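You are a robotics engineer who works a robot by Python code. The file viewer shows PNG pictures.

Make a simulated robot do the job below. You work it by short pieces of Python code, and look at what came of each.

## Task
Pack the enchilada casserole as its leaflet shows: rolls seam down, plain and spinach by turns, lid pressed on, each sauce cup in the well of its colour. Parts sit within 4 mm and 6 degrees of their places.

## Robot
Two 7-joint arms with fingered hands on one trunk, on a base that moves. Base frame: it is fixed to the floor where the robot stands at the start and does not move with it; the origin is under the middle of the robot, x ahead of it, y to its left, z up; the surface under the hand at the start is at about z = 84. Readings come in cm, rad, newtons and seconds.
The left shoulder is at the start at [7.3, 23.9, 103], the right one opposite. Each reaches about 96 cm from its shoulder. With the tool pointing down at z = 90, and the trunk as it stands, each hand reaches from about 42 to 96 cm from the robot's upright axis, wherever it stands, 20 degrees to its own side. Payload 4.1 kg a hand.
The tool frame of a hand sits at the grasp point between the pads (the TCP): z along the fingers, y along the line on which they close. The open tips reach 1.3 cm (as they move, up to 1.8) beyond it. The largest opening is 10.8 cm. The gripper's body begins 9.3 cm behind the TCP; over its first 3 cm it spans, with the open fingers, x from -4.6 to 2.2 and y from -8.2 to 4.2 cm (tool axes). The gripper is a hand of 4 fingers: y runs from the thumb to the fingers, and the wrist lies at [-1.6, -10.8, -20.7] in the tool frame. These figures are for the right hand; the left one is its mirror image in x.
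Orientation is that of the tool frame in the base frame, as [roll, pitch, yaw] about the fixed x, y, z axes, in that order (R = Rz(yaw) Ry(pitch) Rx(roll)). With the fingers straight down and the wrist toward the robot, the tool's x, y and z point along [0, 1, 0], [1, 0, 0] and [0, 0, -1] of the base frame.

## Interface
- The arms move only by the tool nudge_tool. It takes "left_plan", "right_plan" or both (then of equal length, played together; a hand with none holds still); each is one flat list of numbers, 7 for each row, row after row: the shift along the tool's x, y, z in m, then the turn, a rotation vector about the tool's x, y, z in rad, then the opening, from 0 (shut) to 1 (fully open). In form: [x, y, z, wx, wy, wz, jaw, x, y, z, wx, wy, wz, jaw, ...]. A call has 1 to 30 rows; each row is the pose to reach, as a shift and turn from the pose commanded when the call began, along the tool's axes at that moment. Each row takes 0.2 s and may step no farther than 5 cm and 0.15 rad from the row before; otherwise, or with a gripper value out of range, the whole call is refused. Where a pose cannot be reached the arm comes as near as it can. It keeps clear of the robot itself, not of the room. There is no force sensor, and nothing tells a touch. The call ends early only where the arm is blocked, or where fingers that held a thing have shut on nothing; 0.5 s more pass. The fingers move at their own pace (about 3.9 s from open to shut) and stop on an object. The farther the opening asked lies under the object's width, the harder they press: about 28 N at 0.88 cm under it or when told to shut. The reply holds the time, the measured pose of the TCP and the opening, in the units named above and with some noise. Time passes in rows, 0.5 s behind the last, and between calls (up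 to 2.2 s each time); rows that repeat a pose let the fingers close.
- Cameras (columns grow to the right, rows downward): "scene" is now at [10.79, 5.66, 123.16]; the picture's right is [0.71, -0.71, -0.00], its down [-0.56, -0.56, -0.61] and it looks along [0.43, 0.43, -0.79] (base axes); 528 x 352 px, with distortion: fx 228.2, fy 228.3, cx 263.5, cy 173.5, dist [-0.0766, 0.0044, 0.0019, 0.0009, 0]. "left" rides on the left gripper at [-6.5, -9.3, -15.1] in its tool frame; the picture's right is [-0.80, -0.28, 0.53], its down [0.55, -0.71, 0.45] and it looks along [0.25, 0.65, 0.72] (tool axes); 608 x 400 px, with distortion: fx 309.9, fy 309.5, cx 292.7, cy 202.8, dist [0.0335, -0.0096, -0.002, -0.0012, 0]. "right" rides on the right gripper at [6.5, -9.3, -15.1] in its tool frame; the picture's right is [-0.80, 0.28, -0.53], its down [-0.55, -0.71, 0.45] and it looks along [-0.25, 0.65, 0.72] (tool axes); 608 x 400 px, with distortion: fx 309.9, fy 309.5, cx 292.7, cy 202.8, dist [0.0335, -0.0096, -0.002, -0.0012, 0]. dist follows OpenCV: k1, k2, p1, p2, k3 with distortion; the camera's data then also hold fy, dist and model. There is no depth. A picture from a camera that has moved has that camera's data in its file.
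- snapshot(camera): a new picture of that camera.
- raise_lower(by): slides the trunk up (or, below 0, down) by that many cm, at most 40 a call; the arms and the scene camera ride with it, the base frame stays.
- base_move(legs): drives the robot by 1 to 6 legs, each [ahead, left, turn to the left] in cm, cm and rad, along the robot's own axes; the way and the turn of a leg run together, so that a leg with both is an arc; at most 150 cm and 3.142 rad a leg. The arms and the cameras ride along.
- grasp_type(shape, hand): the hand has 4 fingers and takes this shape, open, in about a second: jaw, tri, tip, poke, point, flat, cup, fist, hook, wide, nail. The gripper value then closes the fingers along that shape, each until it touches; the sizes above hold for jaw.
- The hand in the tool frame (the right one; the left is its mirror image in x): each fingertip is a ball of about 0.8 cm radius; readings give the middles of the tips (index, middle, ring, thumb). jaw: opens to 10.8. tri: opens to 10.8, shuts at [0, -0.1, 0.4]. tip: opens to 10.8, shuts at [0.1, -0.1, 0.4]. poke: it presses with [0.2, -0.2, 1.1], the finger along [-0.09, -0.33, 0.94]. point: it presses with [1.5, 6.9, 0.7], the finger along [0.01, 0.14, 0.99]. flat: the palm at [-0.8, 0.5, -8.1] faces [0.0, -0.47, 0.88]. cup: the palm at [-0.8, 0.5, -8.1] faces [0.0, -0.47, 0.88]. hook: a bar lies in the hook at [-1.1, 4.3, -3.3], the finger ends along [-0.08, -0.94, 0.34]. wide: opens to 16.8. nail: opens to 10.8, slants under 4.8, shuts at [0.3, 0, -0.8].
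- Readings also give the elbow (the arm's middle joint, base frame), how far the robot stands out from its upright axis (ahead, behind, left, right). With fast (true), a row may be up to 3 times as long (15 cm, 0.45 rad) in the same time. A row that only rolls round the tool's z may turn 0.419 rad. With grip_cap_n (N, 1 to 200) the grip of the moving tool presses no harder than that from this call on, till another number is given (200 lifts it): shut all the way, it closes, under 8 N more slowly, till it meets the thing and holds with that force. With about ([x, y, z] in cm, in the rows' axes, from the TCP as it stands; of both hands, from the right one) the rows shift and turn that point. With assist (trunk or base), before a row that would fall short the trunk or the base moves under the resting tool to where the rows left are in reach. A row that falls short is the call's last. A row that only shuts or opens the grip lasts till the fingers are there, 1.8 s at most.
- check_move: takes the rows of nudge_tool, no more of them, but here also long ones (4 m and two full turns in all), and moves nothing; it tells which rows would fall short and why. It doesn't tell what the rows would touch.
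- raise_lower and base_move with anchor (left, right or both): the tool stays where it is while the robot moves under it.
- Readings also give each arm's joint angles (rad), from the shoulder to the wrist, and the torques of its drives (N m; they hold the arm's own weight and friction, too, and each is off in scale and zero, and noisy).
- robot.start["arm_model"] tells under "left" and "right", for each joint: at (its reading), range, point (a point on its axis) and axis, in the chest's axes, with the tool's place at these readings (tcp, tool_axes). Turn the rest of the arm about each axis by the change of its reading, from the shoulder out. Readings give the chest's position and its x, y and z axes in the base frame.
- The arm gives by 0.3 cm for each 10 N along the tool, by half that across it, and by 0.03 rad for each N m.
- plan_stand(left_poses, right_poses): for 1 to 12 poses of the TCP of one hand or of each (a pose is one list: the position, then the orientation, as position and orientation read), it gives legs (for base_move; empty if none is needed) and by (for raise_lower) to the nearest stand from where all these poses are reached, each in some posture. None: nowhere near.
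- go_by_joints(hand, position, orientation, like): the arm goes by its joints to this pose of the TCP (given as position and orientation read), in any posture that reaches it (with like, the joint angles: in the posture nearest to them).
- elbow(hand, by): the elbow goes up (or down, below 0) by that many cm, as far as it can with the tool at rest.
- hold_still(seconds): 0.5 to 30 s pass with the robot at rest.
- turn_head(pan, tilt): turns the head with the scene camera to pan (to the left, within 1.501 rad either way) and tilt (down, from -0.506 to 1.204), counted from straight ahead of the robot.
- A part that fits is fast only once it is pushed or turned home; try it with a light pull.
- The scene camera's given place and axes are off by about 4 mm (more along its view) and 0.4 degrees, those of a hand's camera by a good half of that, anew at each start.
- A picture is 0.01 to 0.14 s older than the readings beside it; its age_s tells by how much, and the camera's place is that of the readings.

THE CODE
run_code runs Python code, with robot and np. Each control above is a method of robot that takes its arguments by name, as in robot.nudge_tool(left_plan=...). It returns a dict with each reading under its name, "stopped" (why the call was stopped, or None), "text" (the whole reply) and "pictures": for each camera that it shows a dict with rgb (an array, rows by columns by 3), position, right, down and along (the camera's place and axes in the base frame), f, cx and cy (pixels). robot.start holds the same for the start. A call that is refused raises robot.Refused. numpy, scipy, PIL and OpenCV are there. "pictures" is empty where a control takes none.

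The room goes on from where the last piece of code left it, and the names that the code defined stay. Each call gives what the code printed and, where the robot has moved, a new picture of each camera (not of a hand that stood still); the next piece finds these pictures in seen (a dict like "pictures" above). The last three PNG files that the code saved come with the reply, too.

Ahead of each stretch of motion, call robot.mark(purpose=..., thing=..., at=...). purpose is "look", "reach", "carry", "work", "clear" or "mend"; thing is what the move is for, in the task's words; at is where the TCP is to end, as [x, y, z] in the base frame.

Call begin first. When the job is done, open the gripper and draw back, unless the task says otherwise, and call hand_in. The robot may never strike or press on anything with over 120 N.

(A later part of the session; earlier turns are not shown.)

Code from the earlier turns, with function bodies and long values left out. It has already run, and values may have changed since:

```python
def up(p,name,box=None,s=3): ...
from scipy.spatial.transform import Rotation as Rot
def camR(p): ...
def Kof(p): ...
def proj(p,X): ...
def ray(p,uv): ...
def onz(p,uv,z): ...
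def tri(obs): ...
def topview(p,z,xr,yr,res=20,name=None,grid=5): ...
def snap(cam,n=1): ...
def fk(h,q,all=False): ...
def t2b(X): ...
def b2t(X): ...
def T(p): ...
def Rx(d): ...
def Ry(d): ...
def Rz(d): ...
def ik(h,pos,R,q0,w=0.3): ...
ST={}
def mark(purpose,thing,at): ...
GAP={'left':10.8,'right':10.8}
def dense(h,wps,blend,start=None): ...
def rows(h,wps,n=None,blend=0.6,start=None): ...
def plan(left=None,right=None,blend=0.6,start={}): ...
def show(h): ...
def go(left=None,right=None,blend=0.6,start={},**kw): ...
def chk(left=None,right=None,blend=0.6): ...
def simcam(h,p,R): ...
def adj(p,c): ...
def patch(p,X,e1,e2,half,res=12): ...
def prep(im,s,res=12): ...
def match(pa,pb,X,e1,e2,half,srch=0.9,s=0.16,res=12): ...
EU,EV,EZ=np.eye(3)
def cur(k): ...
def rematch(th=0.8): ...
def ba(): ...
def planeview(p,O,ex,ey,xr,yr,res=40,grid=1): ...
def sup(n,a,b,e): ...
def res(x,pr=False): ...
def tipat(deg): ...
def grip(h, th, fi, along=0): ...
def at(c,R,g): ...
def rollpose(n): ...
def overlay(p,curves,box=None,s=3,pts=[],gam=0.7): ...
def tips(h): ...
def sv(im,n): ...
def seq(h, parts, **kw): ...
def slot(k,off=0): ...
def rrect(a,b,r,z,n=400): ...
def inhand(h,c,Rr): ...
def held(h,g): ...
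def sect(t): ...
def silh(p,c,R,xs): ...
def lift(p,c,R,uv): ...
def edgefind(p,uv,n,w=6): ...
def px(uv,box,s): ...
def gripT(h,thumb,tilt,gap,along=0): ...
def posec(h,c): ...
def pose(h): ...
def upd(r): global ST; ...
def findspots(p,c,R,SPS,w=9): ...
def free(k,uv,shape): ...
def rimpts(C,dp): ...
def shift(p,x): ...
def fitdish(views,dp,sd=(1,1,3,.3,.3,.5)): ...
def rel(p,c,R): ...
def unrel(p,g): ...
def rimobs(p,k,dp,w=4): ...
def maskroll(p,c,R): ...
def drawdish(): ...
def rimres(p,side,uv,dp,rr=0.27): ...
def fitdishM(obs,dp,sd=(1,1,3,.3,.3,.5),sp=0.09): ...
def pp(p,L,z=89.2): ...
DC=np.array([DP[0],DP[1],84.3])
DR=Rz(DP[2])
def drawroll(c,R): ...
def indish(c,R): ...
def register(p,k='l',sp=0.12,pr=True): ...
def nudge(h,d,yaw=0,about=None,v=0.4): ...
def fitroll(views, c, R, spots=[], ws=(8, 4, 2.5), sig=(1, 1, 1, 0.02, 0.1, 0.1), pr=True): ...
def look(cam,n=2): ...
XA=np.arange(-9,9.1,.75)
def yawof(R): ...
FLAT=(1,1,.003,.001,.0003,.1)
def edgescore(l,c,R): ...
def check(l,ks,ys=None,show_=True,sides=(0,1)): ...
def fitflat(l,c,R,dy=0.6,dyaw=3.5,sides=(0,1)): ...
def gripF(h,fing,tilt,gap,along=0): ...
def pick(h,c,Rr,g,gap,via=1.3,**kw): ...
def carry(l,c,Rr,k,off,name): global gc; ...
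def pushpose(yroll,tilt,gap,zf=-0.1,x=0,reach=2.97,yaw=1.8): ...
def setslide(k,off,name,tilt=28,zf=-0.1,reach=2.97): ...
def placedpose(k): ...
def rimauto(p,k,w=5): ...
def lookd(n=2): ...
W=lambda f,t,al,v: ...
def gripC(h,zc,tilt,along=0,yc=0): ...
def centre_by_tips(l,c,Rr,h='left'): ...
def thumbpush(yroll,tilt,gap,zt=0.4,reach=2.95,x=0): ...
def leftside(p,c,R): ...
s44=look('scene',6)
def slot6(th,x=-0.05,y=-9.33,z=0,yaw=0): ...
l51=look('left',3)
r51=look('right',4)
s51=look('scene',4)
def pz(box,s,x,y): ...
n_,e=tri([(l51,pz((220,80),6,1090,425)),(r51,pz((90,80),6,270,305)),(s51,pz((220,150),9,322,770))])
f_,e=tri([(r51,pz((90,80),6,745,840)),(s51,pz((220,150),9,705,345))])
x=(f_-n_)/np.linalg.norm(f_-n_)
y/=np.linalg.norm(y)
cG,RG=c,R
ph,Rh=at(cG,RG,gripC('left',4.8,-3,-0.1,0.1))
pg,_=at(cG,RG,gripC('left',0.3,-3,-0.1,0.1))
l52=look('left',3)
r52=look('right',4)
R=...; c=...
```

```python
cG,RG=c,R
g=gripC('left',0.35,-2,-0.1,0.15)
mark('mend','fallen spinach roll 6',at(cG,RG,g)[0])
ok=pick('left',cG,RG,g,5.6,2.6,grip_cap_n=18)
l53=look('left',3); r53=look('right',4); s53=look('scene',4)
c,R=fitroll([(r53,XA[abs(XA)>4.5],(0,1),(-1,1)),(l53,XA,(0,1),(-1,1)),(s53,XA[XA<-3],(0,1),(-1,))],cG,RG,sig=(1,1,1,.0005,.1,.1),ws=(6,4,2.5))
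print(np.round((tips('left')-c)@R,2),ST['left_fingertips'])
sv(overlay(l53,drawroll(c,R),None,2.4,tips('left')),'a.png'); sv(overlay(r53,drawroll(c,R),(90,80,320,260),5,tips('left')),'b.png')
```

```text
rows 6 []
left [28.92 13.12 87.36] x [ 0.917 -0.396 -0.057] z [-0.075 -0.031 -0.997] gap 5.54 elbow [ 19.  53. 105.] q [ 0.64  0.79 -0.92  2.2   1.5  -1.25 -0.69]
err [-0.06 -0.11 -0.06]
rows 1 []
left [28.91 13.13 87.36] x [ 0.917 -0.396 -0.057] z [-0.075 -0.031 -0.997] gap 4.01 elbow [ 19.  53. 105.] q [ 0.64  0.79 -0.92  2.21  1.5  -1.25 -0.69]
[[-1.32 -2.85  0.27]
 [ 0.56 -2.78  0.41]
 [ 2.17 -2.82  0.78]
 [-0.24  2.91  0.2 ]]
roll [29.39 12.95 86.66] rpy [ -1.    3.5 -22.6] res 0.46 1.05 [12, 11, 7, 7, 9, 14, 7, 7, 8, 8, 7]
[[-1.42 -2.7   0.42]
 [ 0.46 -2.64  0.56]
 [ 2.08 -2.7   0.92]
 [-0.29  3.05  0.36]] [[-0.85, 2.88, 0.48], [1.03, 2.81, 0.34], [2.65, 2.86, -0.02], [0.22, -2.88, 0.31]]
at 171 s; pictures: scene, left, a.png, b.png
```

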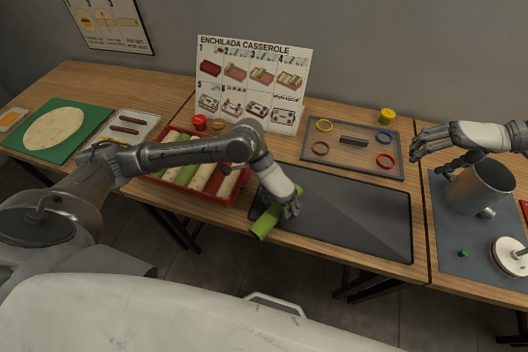

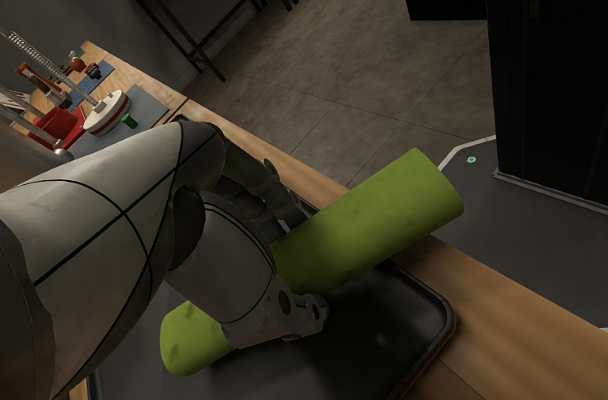

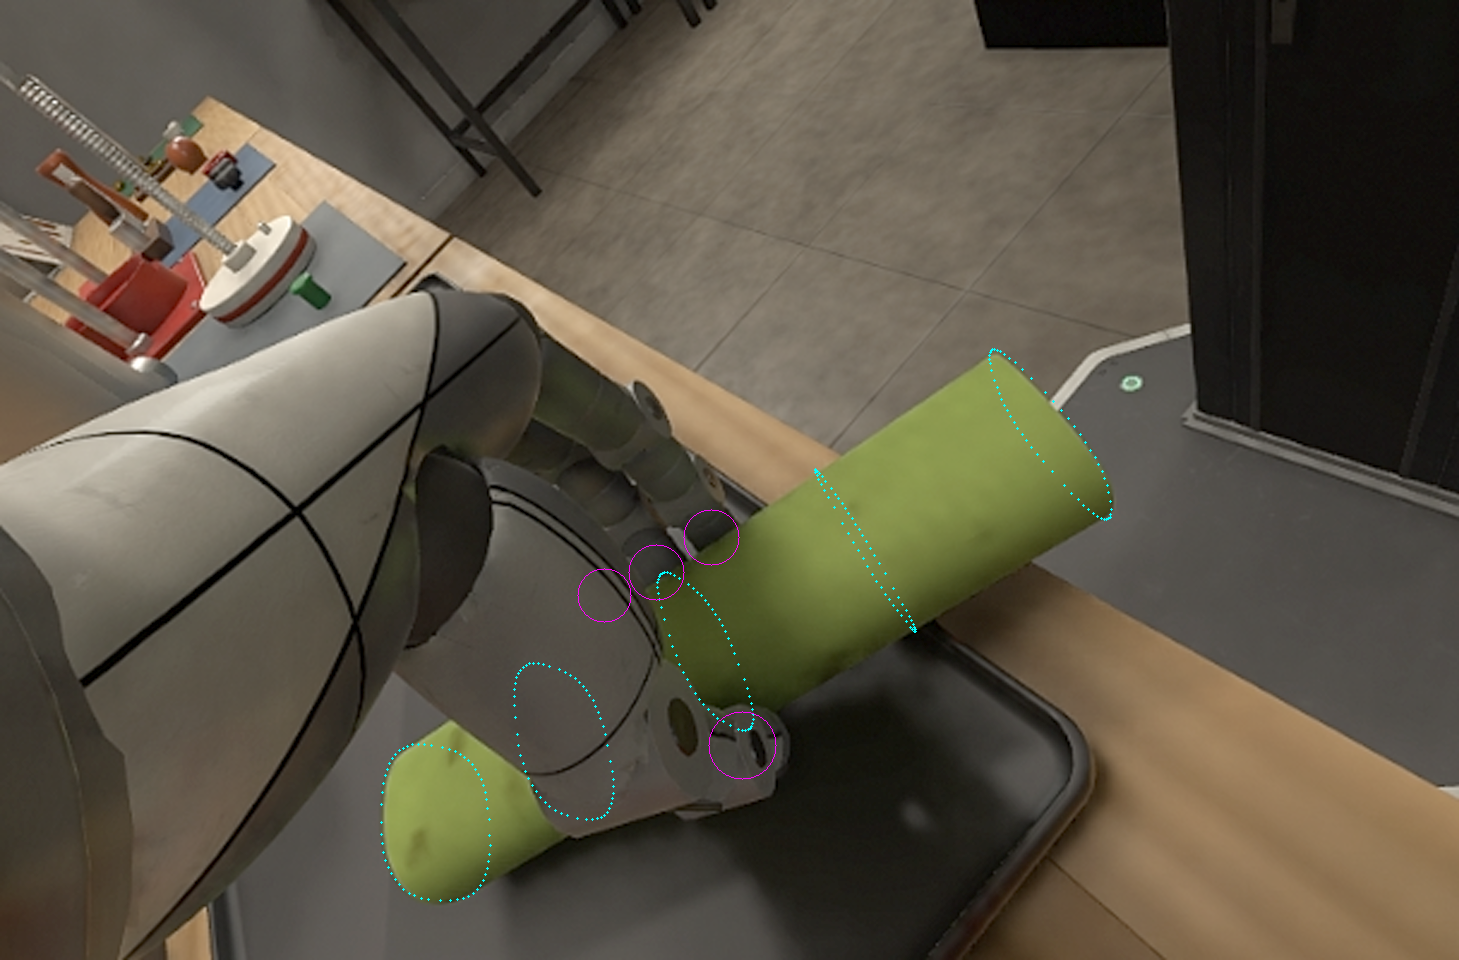

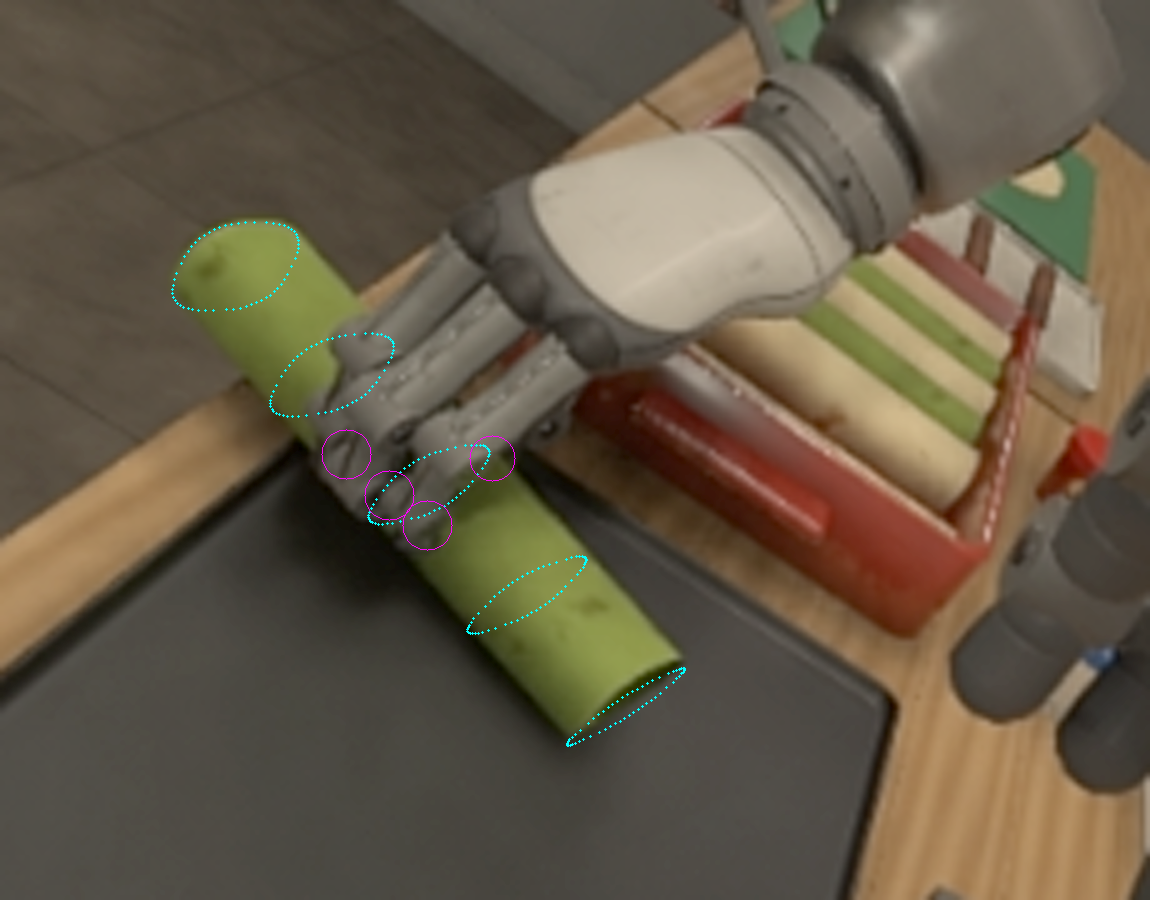

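```python
c=centre_by_tips(l53,c,R); gc=rel(l53,c,R); gh=inhand('left',c,R); p0,R0_=pose('left'); print(np.round((tips('left')-c)@R,2))
p,Rh=at(*slot6(0,0),gh); print(p)
mark('carry','spinach roll 6',p+[0,0,2.4])
seq('left',[[(p0+[0.2,0,1.3],R0_,0,1.0),(p0+[3,0,3.5],R0_,0,2)]],blend=0.5)
l=look('left',2); c,R=unrel(l,gc); c2,R2=fitroll([(l,XA,(0,1),(-1,1))],c,R,sig=(1,1,.05,.0005,.02,.1),ws=(6,3))
d=np.linalg.norm(c2-c); a=np.degrees(Rot.from_matrix(R2@R.T).magnitude()); print(d,a,ST['left_fingertips'])
if d<0.3 and a<2.5 and ST['left_finger_gap']>3.7:
    seq('left',[[(p0+[6,2,7],Rz(8)@Ry(-2)@R0_,0,2.5),(p+[0,-5,8],Rh,0,3.5),(p+[0,0,6.3],Rh,0,2.5)]],blend=0.7)
    l54=lookd(3); r54=look('right',6); s54=look('scene',4); print(ST['left_fingertips'])
    c,R=unrel(l54,gc); indish(c,R)
    sv(overlay(l54,drawroll(c,R)+drawdish(),(0,0,608,400),2.6,tips('left')),'a.png')
    uv=proj(r54,c)[0].astype(int); sv(overlay(r54,drawroll(c,R)+drawdish(),(uv[0]-80,max(0,uv[1]-60),uv[0]+70,uv[1]+80),8),'b.png')
    sv(overlay(s54,drawroll(c,R)+drawdish(),(120,100,270,220),8),'c.png')
```

```text
[[-1.42 -2.89  0.14]
 [ 0.46 -2.83  0.28]
 [ 2.08 -2.88  0.65]
 [-0.29  2.87  0.09]]
[37.27622753 34.26108744 86.70896382]
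rows 5 []
left [31.82 13.12 90.92] x [ 0.916 -0.396 -0.06 ] z [-0.078 -0.03  -0.996] gap 4.01 elbow [ 21.  52. 108.] q [ 0.72  0.79 -0.87  2.16  1.59 -1.29 -0.69]
roll [32.28 12.53 89.94] rpy [ -0.8   2.2 -21.7] res 0.23 1.08 [10, 14, 7, 7]
0.64960838957736 1.6501302617369555 [[-0.85, 2.88, 0.48], [1.03, 2.81, 0.34], [2.65, 2.86, -0.02], [0.22, -2.79, 0.33]]
at 172 s; pictures: scene, left
```

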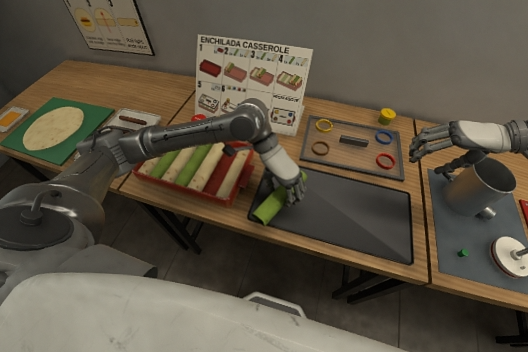

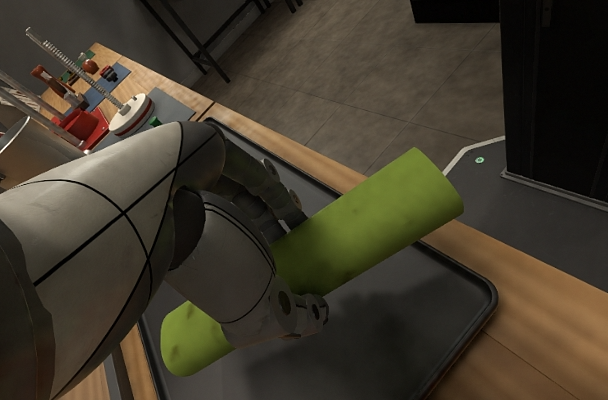

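```python
seq('left',[[(p0+[6,2,7],Rz(8)@Ry(-2)@R0_,0,2.5),(p+[0,-5,8],Rh,0,3.5),(p+[0,0,6.3],Rh,0,2.5)]],blend=0.7)
l54=lookd(3); r54=look('right',6); s54=look('scene',4); print(ST['left_fingertips'])
c,R=unrel(l54,gc); indish(c,R)
sv(overlay(l54,drawroll(c,R)+drawdish(),(0,0,608,400),2.6,tips('left')),'a.png')
uv=proj(r54,c)[0].astype(int); sv(overlay(r54,drawroll(c,R)+drawdish(),(uv[0]-80,max(0,uv[1]-60),uv[0]+70,uv[1]+80),8),'b.png')
sv(overlay(s54,drawroll(c,R)+drawdish(),(120,100,270,220),8),'c.png')
```

```text
rows 10 []
left [37.08 34.35 92.95] x [ 1.    -0.028 -0.002] z [-0.003 -0.043 -0.999] gap 4.01 elbow [  9.  64. 115.] q [ 0.47  1.22 -0.55  2.09  1.79 -1.17 -0.88]
reg [ 0.05 -0.   -0.15] [ 0.0001  0.0002 -0.0001] {'far': (1, 0.39), 'near': (24, 0.09)}
[[-0.85, 2.88, 0.48], [1.03, 2.81, 0.34], [2.65, 2.86, -0.02], [0.22, -2.79, 0.33]]
in dish [-0.07 -9.1   7.95] rpy [-0.   0.2  0.1]
at 175 s; pictures: scene, left, a.png, b.png, c.png
```

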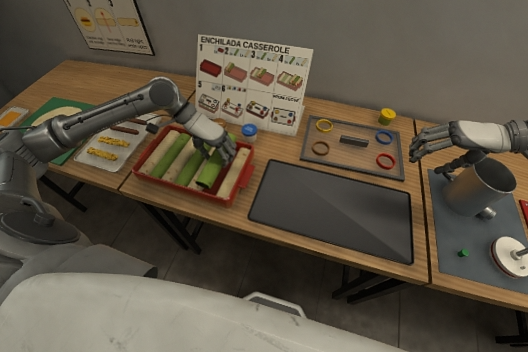

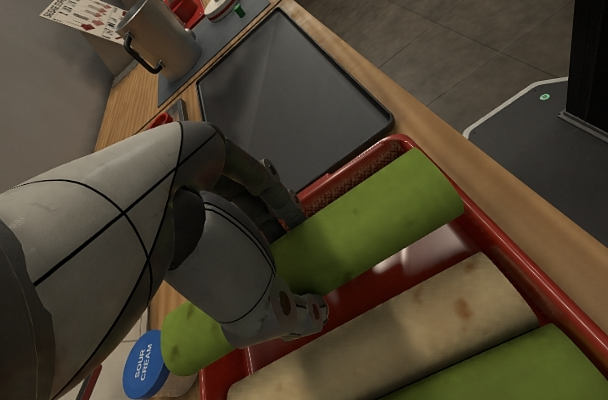

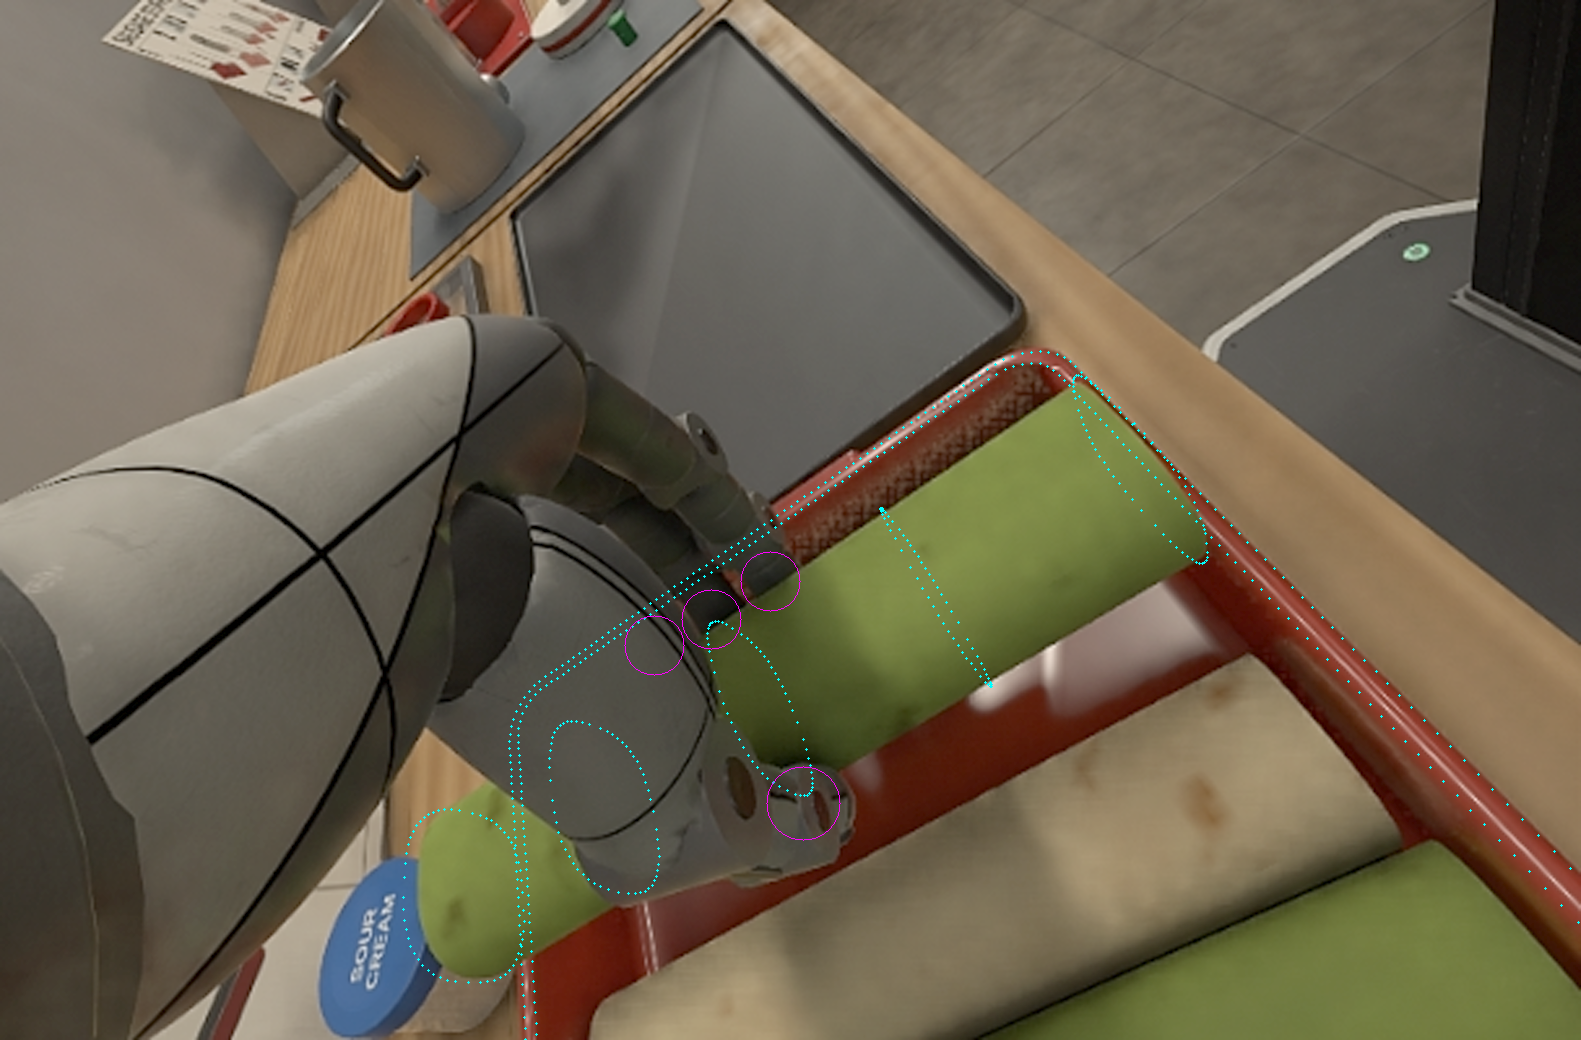

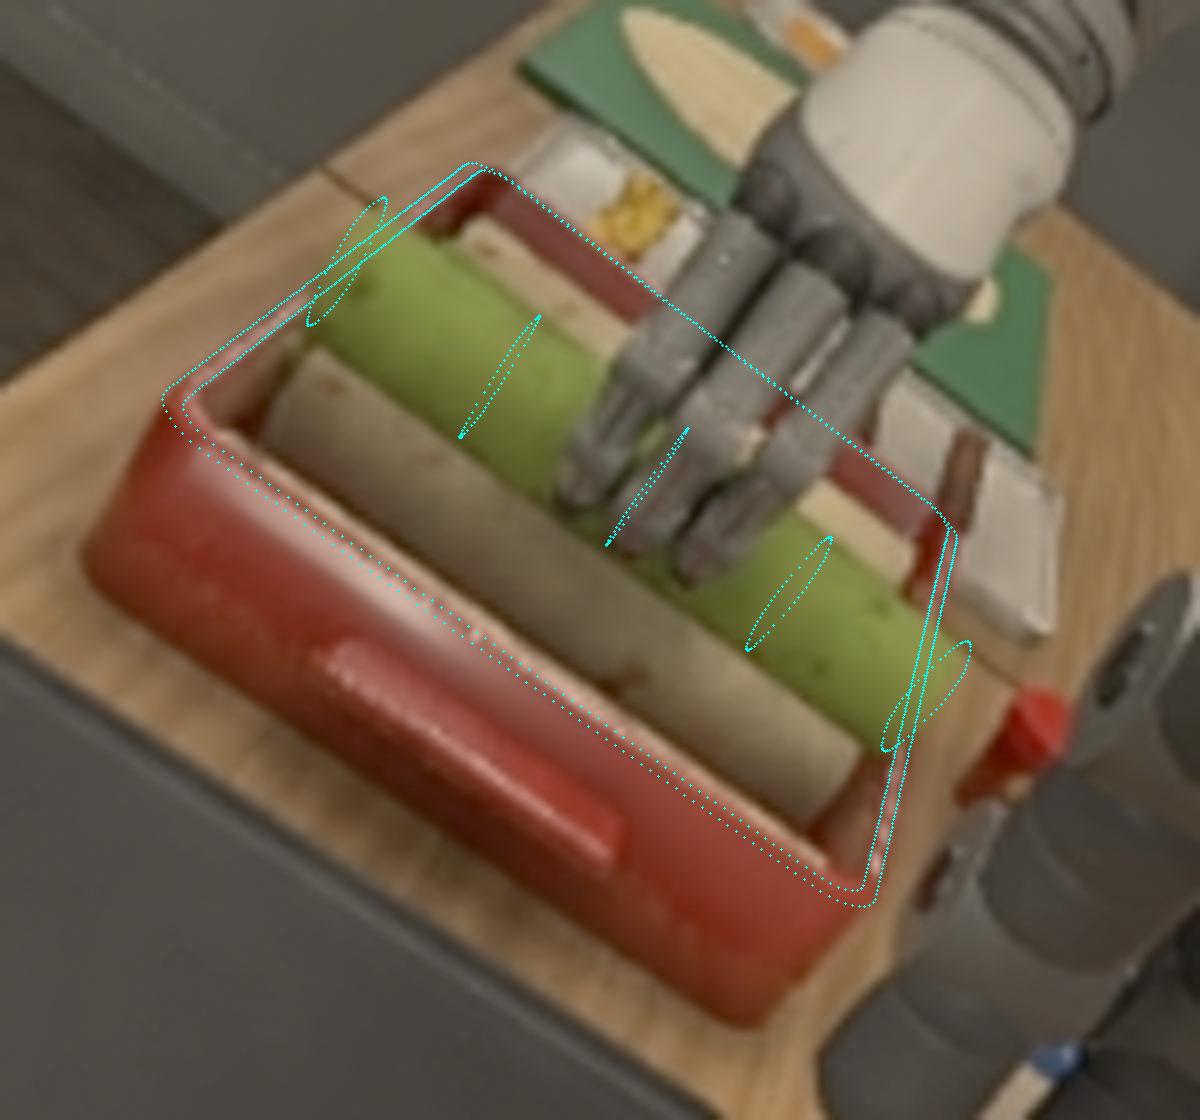

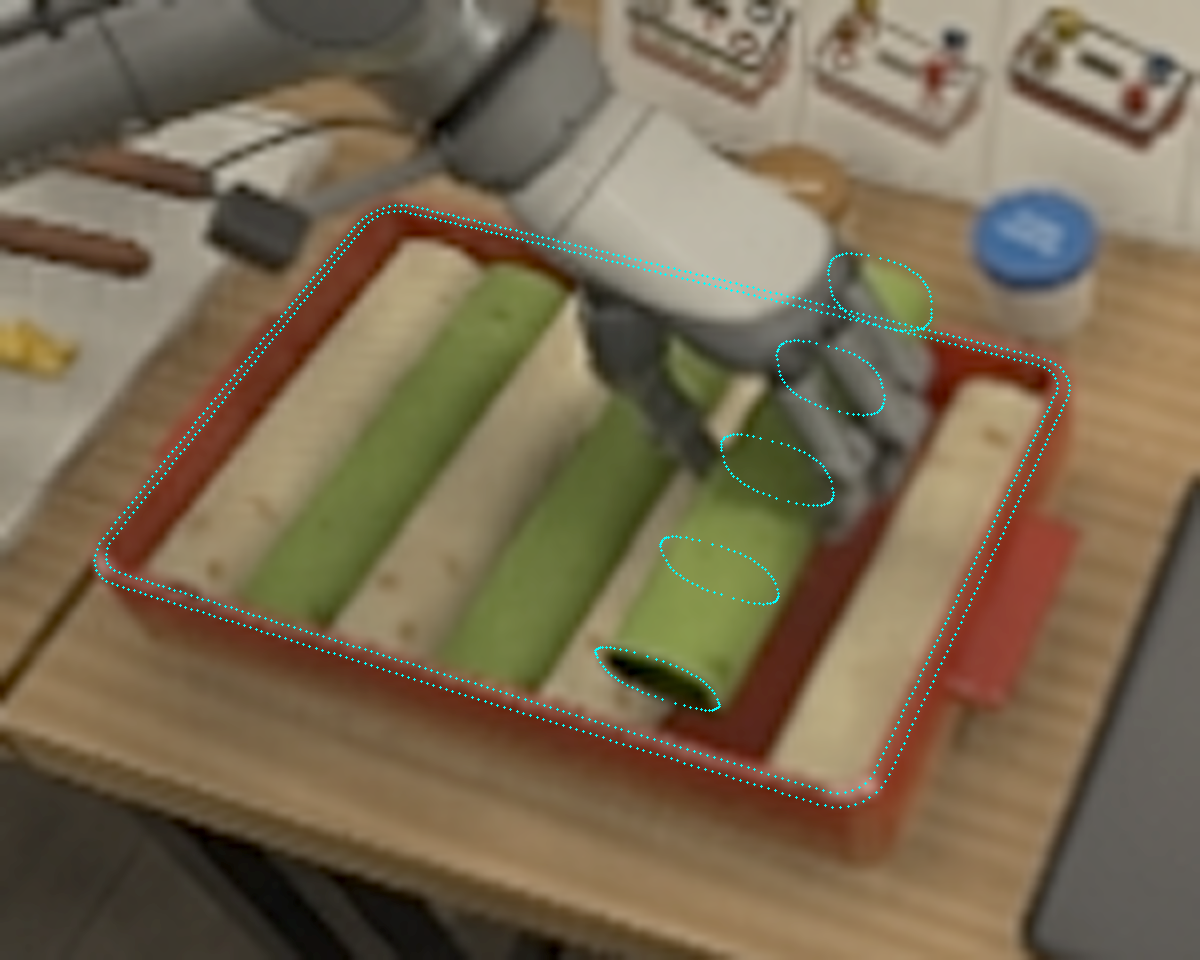

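```python
c5,R5=fitroll([(l54,XA,(0,1),(-1,))],*placedpose(5),sig=FLAT,ws=(5,3,2)); indish(c5,R5)
c5r,R5r=fitroll([(r54,XA,(),(-1,1))],*placedpose(5),sig=(1,.001,.001,.0003,.0003,.0003),ws=(3,2)); indish(c5r,R5r)
c0_,R0_=unrel(l54,gc)
for vw in ([(r54,XA[abs(XA)>4.5],(0,1),(-1,1)),(l54,XA,(0,1),(-1,1)),(s54,XA[XA<-2],(0,1),(-1,))],[(r54,XA[abs(XA)>4.5],(0,1)),(l54,XA,(0,1),(-1,))],[(r54,XA[abs(XA)>4.5],(0,1),(-1,1)),(s54,XA[XA<-2],(0,1))]):
    c_,R_=fitroll(vw,c0_,R0_,sig=(1,1,1,.0005,.1,.1),ws=(4,3,2)); indish(c_,R_); print(np.round((tips('left')-c_)@R_,2)[[1,3]].ravel())
a=planeview(r54,DC+DR@[0,-9.2,0],DR[:,0],EZ,(-13,13),(1,12),55)
b=planeview(r54,DC+DR@[0,-4.6,0],DR[:,0],EZ,(-13,13),(-2,7),55)
sv(np.vstack([a,b]),'a.png')
sv(planeview(s44,DC+[0,0,1.9],-DR[:,1],DR[:,0],(0,20),(-13,14),40),'b.png')
```

```text
roll [38.03 38.95 86.1 ] rpy [ 0.   0.  -1.9] res 0.36 0.65 [18, 12, 7]
in dish [ 0.12 -4.63  1.7 ] rpy [ 0.   0.  -0.7]
roll [38.01 38.98 86.1 ] rpy [-0.   0.  -1.9] res 0.18 0.33 [7, 7]
in dish [ 0.09 -4.6   1.7 ] rpy [-0.   0.  -0.7]
roll [37.72 34.31 92.13] rpy [-0.   0.3 -1.1] res 0.19 0.9 [12, 12, 7, 7, 9, 14, 7, 7, 10, 10, 7]
in dish [-0.1  -9.27  7.73] rpy [-0.   0.3  0.1]
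[ 0.5  -2.66  0.51 -0.26  2.95  0.3 ]
roll [37.71 34.28 92.09] rpy [-0.  -0.4 -0.7] res 0.29 0.85 [12, 12, 9, 14, 7]
in dish [-0.11 -9.3   7.69] rpy [-0.  -0.4  0.5]
[ 0.49 -2.63  0.54 -0.23  2.98  0.33]
roll [37.69 34.74 92.05] rpy [-0.   0.7  0.3] res 0.21 1.15 [12, 12, 7, 7, 10, 10]
in dish [-0.14 -8.84  7.65] rpy [-0.   0.7  1.5]
[ 0.45 -3.1   0.58 -0.17  2.52  0.37]
at 175 s; pictures: a.png, b.png
```

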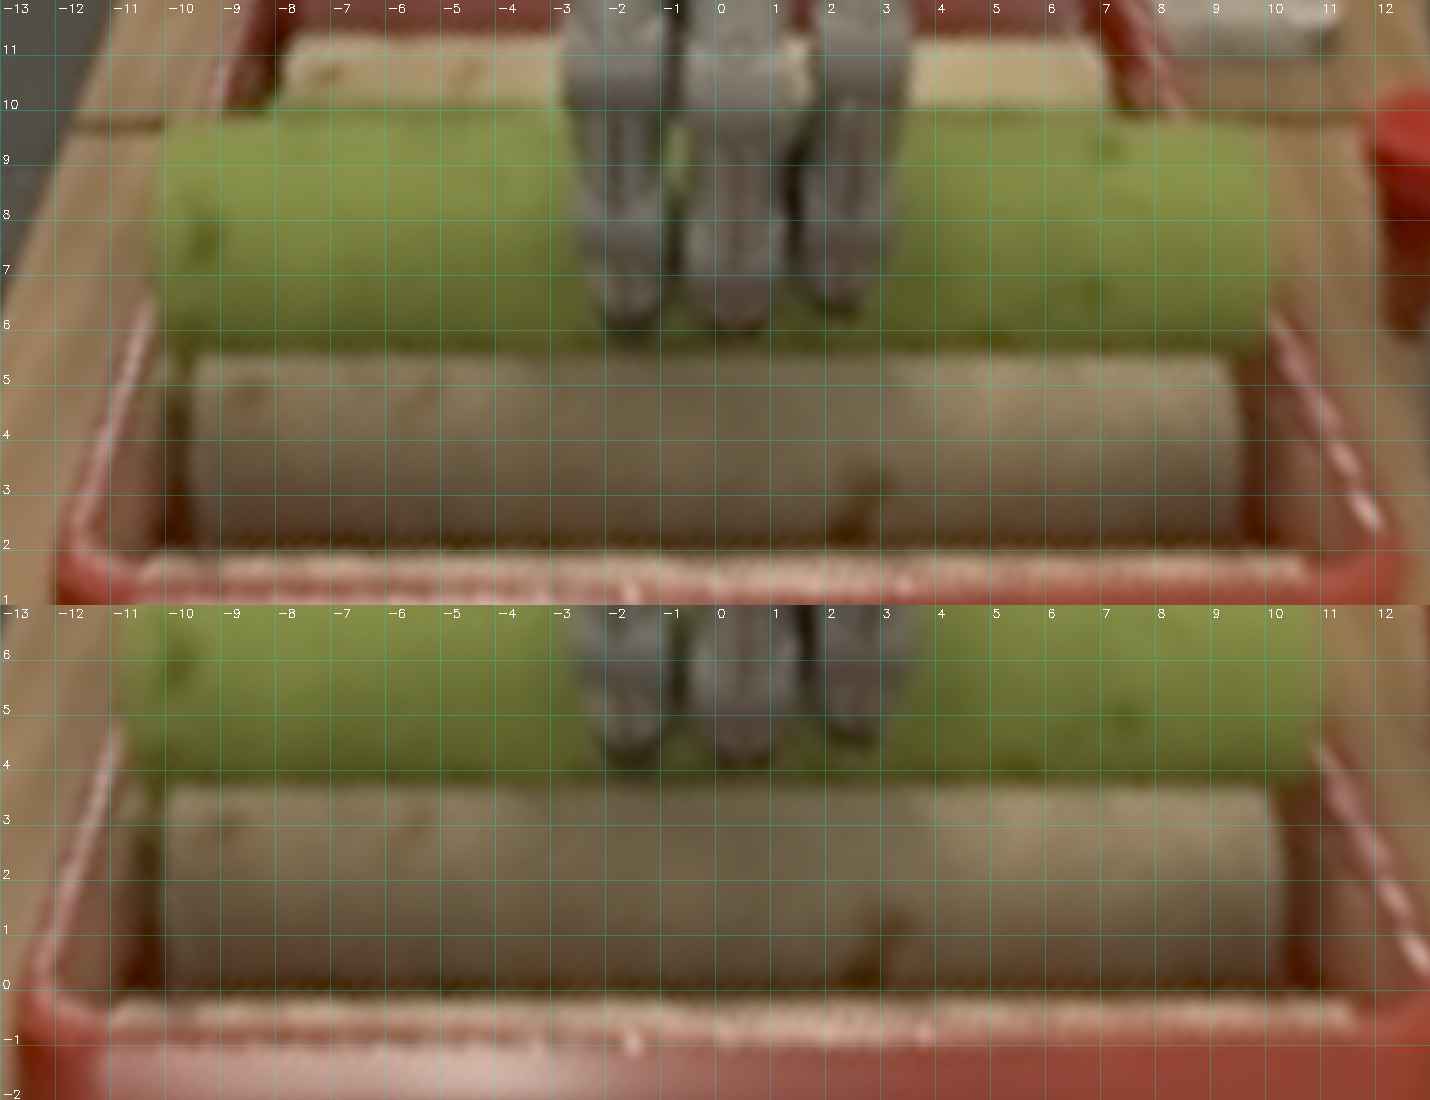

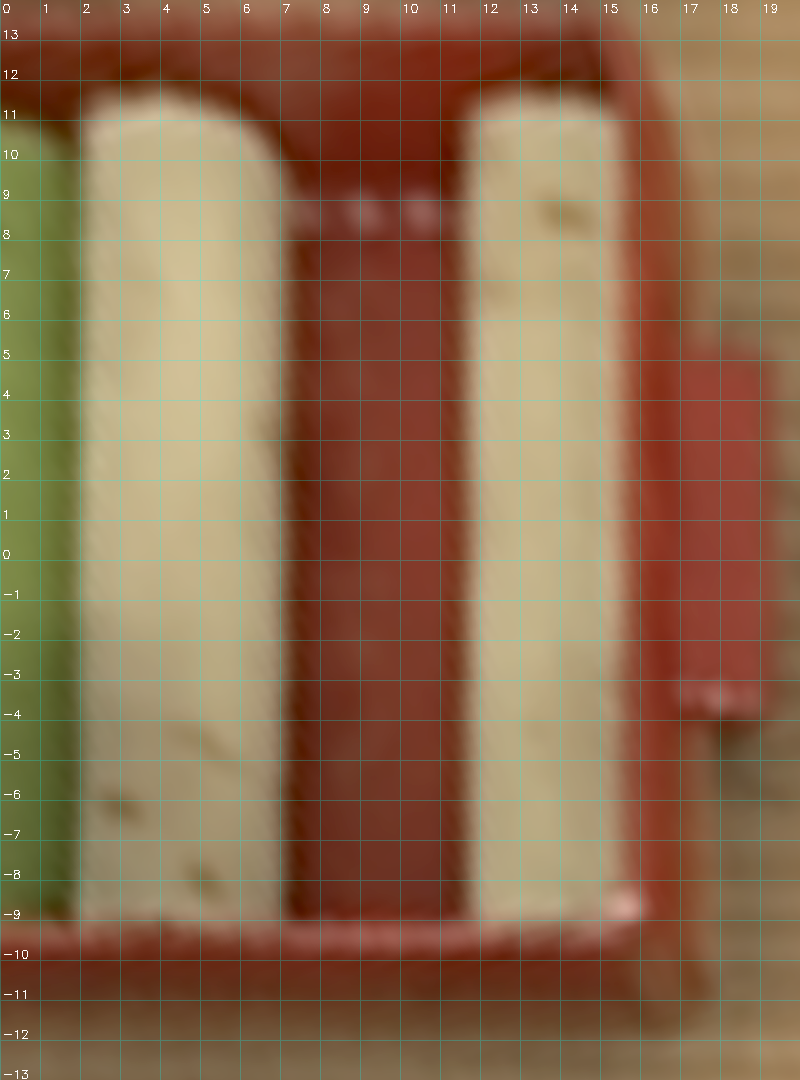

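```python
cN=DC+DR@np.array([-0.11,-9.2,7.78]); RN_=DR@Rz(0.3)@Ry(0.1); gc=rel(l54,cN,RN_)
l=lookd(3)
w1=nudge('left',(0.13,-0.17,-1.0),v=1.0); w2=nudge('left',(0.13,-0.17,-3.65),v=0.9)
mark('carry','spinach roll 6',w2[0])
seq('left',[[w1,w2]],blend=0.5)
l55=lookd(3); r55=look('right',6); s55=look('scene',4); print(ST['left_fingertips'],ST['left_joint torques'])
c0_,R0_=unrel(l55,gc); indish(c0_,R0_)
c_,R_=fitroll([(r55,XA[abs(XA)>4.5],(0,1),(-1,1)),(l55,XA,(0,1),(-1,1)),(s55,XA[XA<-2],(0,1),(-1,))],c0_,R0_,sig=(1,1,1,.0005,.1,.1),ws=(3,2)); indish(c_,R_)
print(np.round((tips('left')-DC)@DR,2))
check(l55,[5],show_=False)
sv(overlay(l55,drawroll(c_,R_)+drawdish(),(0,0,608,400),2.4,tips('left')),'a.png')
sv(planeview(r55,DC+DR@[0,-9.4,0],DR[:,0],EZ,(-13,13),(-1,10),55),'b.png')
sv(overlay(s55,[],(170,120,270,210),10),'c.png')
```

```text
reg [ 0.05 -0.   -0.15] [ 0.0001  0.0002 -0.0001] {'far': (1, 0.39), 'near': (24, 0.09)}
rows 5 []
left [37.08 34.07 89.47] x [ 1.    -0.028  0.003] z [ 0.002 -0.035 -0.999] gap 4.03 elbow [  9.  63. 113.] q [ 0.45  1.17 -0.6   2.05  1.72 -1.15 -0.91]
reg [ 0.09 -0.   -0.2 ] [ 0.0003  0.0002 -0.0002] {'far': (6, 0.18), 'near': (27, 0.13)}
[[-0.93, 2.79, 0.5], [1.0, 2.87, 0.37], [2.65, 2.86, -0.02], [0.22, -2.79, 0.33]] [10.93, 14.04, 7.87, 2.85, -0.82, 0.1, -0.13]
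in dish [-0.01 -9.45  4.32] rpy [ 0.5 -0.2  0.2]
roll [37.85 34.04 88.65] rpy [ 0.5  0.4 -1.1] res 0.39 1.03 [12, 10, 7, 7, 9, 14, 7, 7, 10, 10, 7]
in dish [ 0.03 -9.53  4.25] rpy [0.5 0.4 0.1]
[[ -1.47 -12.15   4.58]
 [  0.46 -12.24   4.72]
 [  2.11 -12.23   5.12]
 [ -0.27  -6.58   4.58]]
roll [38.04 38.99 86.1 ] rpy [ 0.  0. -2.] res 0.3 0.62 [16, 12, 7, 0]
5 in dish [ 0.12 -4.59  1.7 ] rpy [ 0.   0.  -0.8]
at 177 s; pictures: scene, left, a.png, b.png, c.png
```

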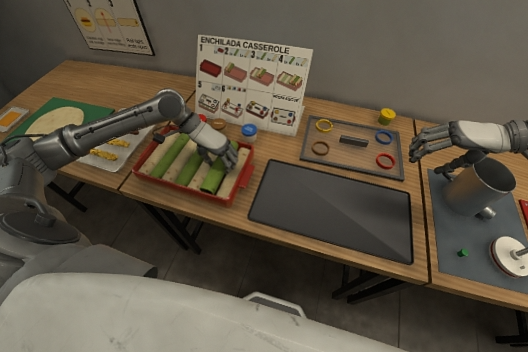

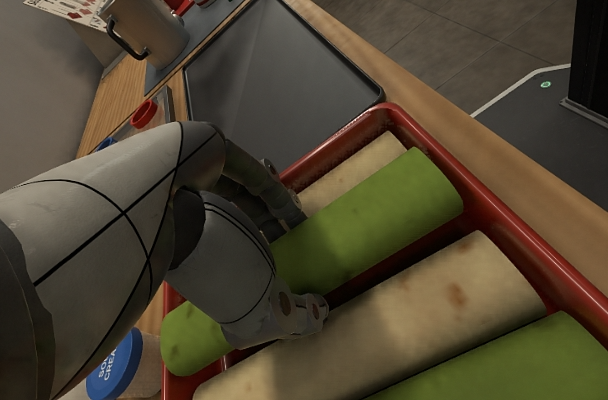

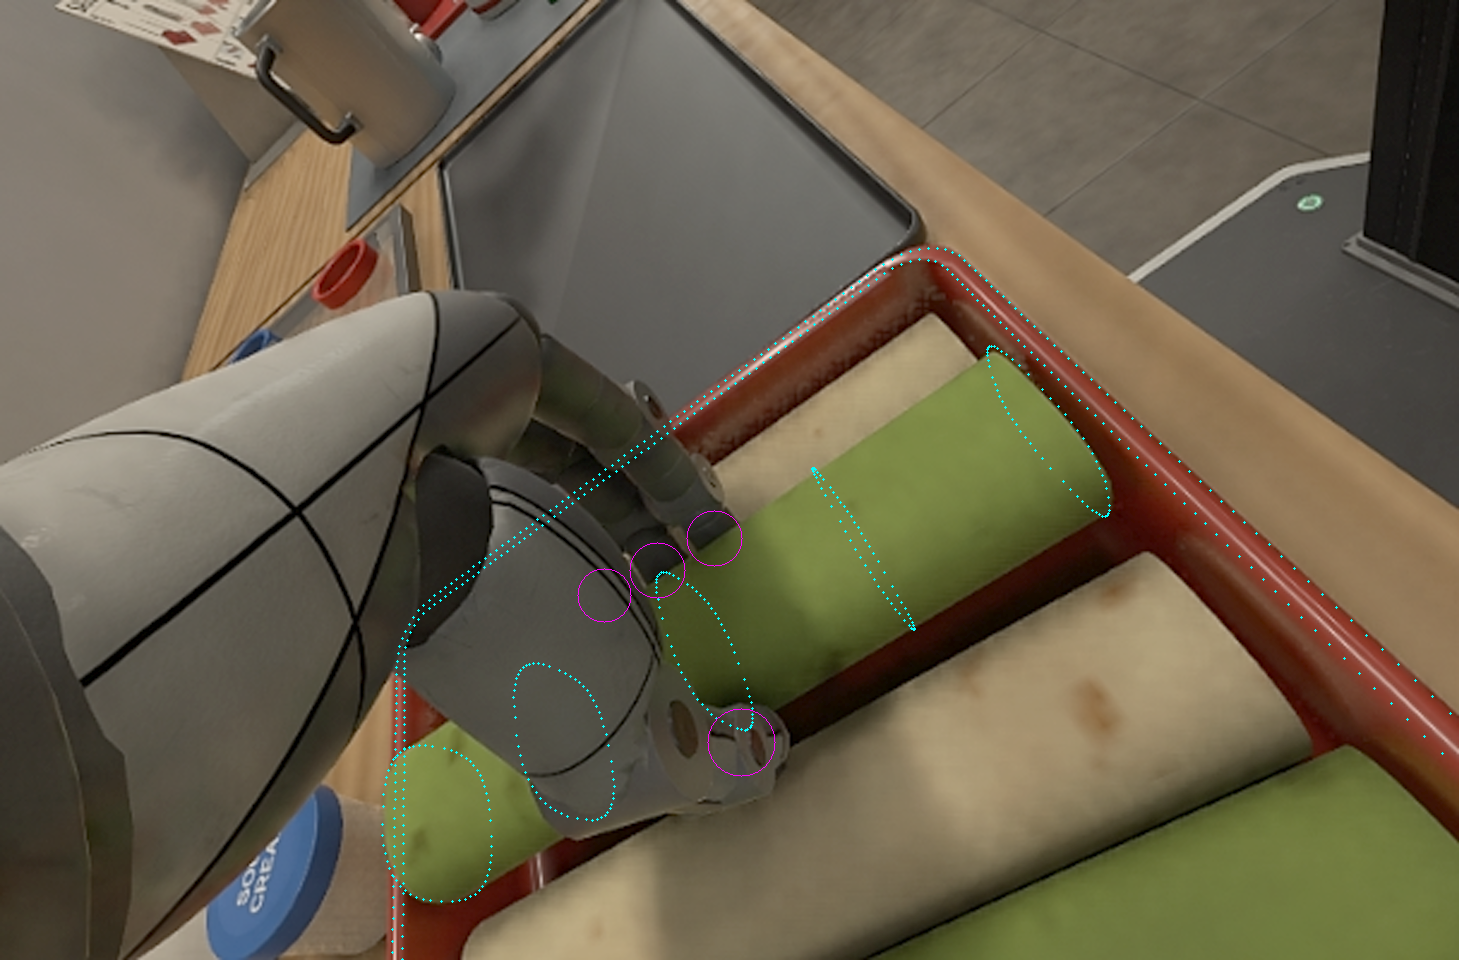

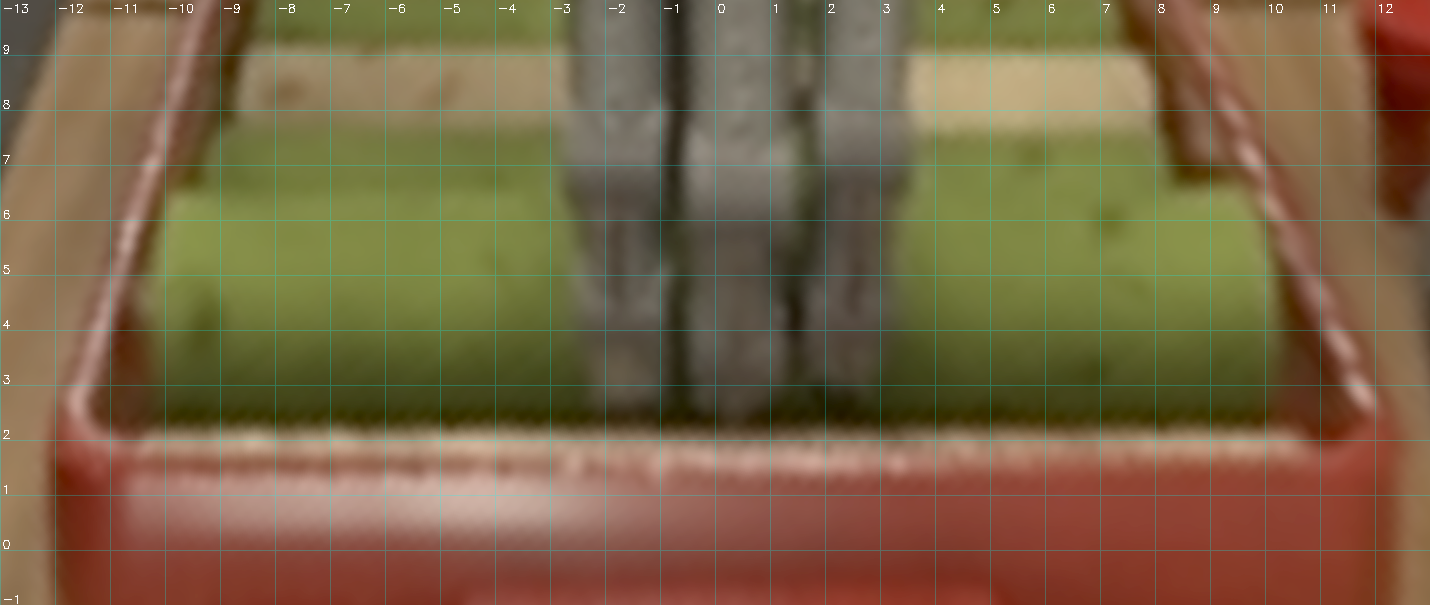

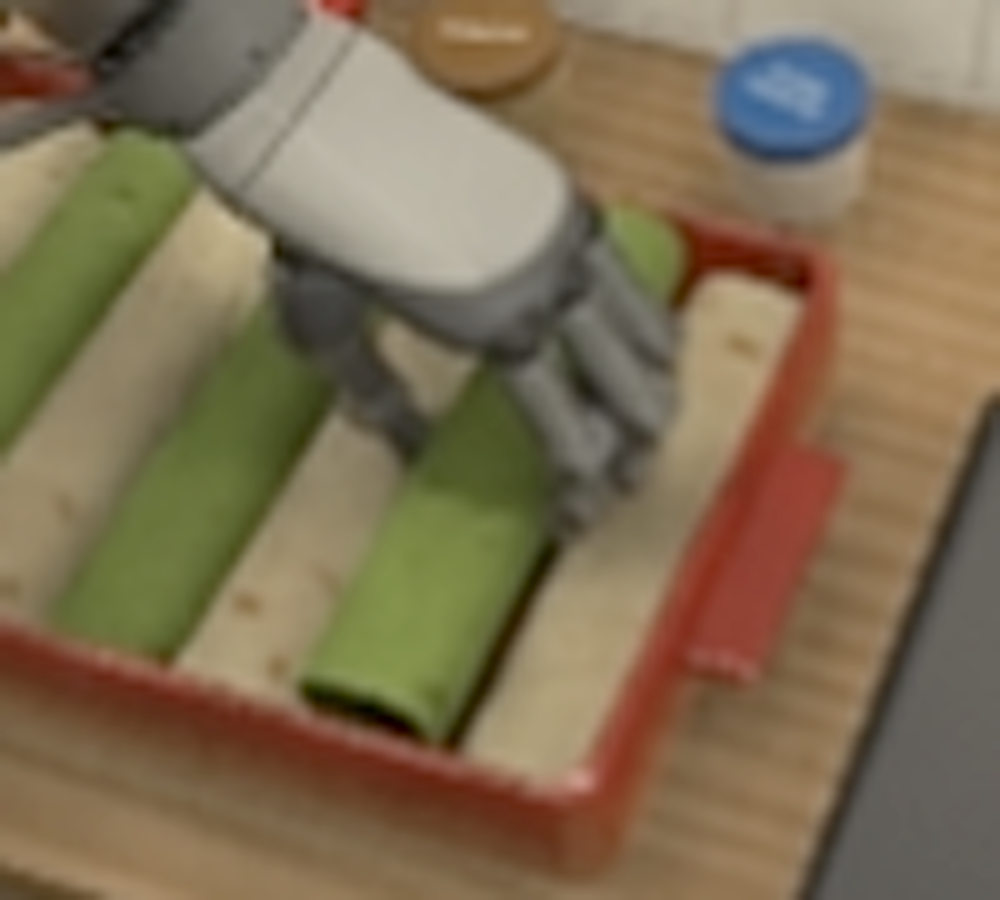

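```python
mark('clear','spinach roll 6',pose('left')[0])
seq('left',[4.8])
l56=lookd(3); r56=look('right',6); s56=look('scene',4); print(ST['left_fingertips'],ST['left_joint torques'])
o=check(l56,[5,6,7])
sv(planeview(r56,DC+[0,0,3.3],DR[:,0],DR[:,1],(-13,13),(-17,10),36),'b.png')
sv(overlay(s56,[],(170,120,270,210),10),'c.png')
```

```text
rows 1 []
left [37.09 34.09 89.46] x [ 1.    -0.029  0.003] z [ 0.002 -0.037 -0.999] gap 4.8 elbow [  9.  63. 113.] q [ 0.45  1.17 -0.6   2.05  1.73 -1.14 -0.92]
reg [-0.02  0.   -0.13] [ 0.0002  0.0003 -0.0003] {'far': (13, 0.14), 'near': (26, 0.02)}
[[-0.92, 3.19, 0.51], [0.96, 3.31, 0.4], [2.73, 3.21, 0.18], [0.17, -2.93, 0.26]] [10.61, 13.55, 8.53, 2.39, -0.83, 0.12, -0.13]
roll [38.05 38.97 86.1 ] rpy [-0.  -0.  -1.7] res 0.13 0.32 [16, 11, 7, 0]
5 in dish [ 0.14 -4.61  1.7 ] rpy [-0.  -0.  -0.5]
roll [37.74 33.89 86.1 ] rpy [-0.   0.  -1.6] res 0.27 0.64 [14, 15, 7, 7]
6 in dish [-0.07 -9.68  1.7 ] rpy [-0.   0.  -0.4]
roll [37.83 29.25 86.1 ] rpy [-0. -0. -1.] res 0.11 0.64 [9, 0, 7, 0]
7 in dish [  0.11 -14.32   1.7 ] rpy [-0.  -0.   0.2]
at 178 s; pictures: scene, left, a.png, b.png, c.png
```

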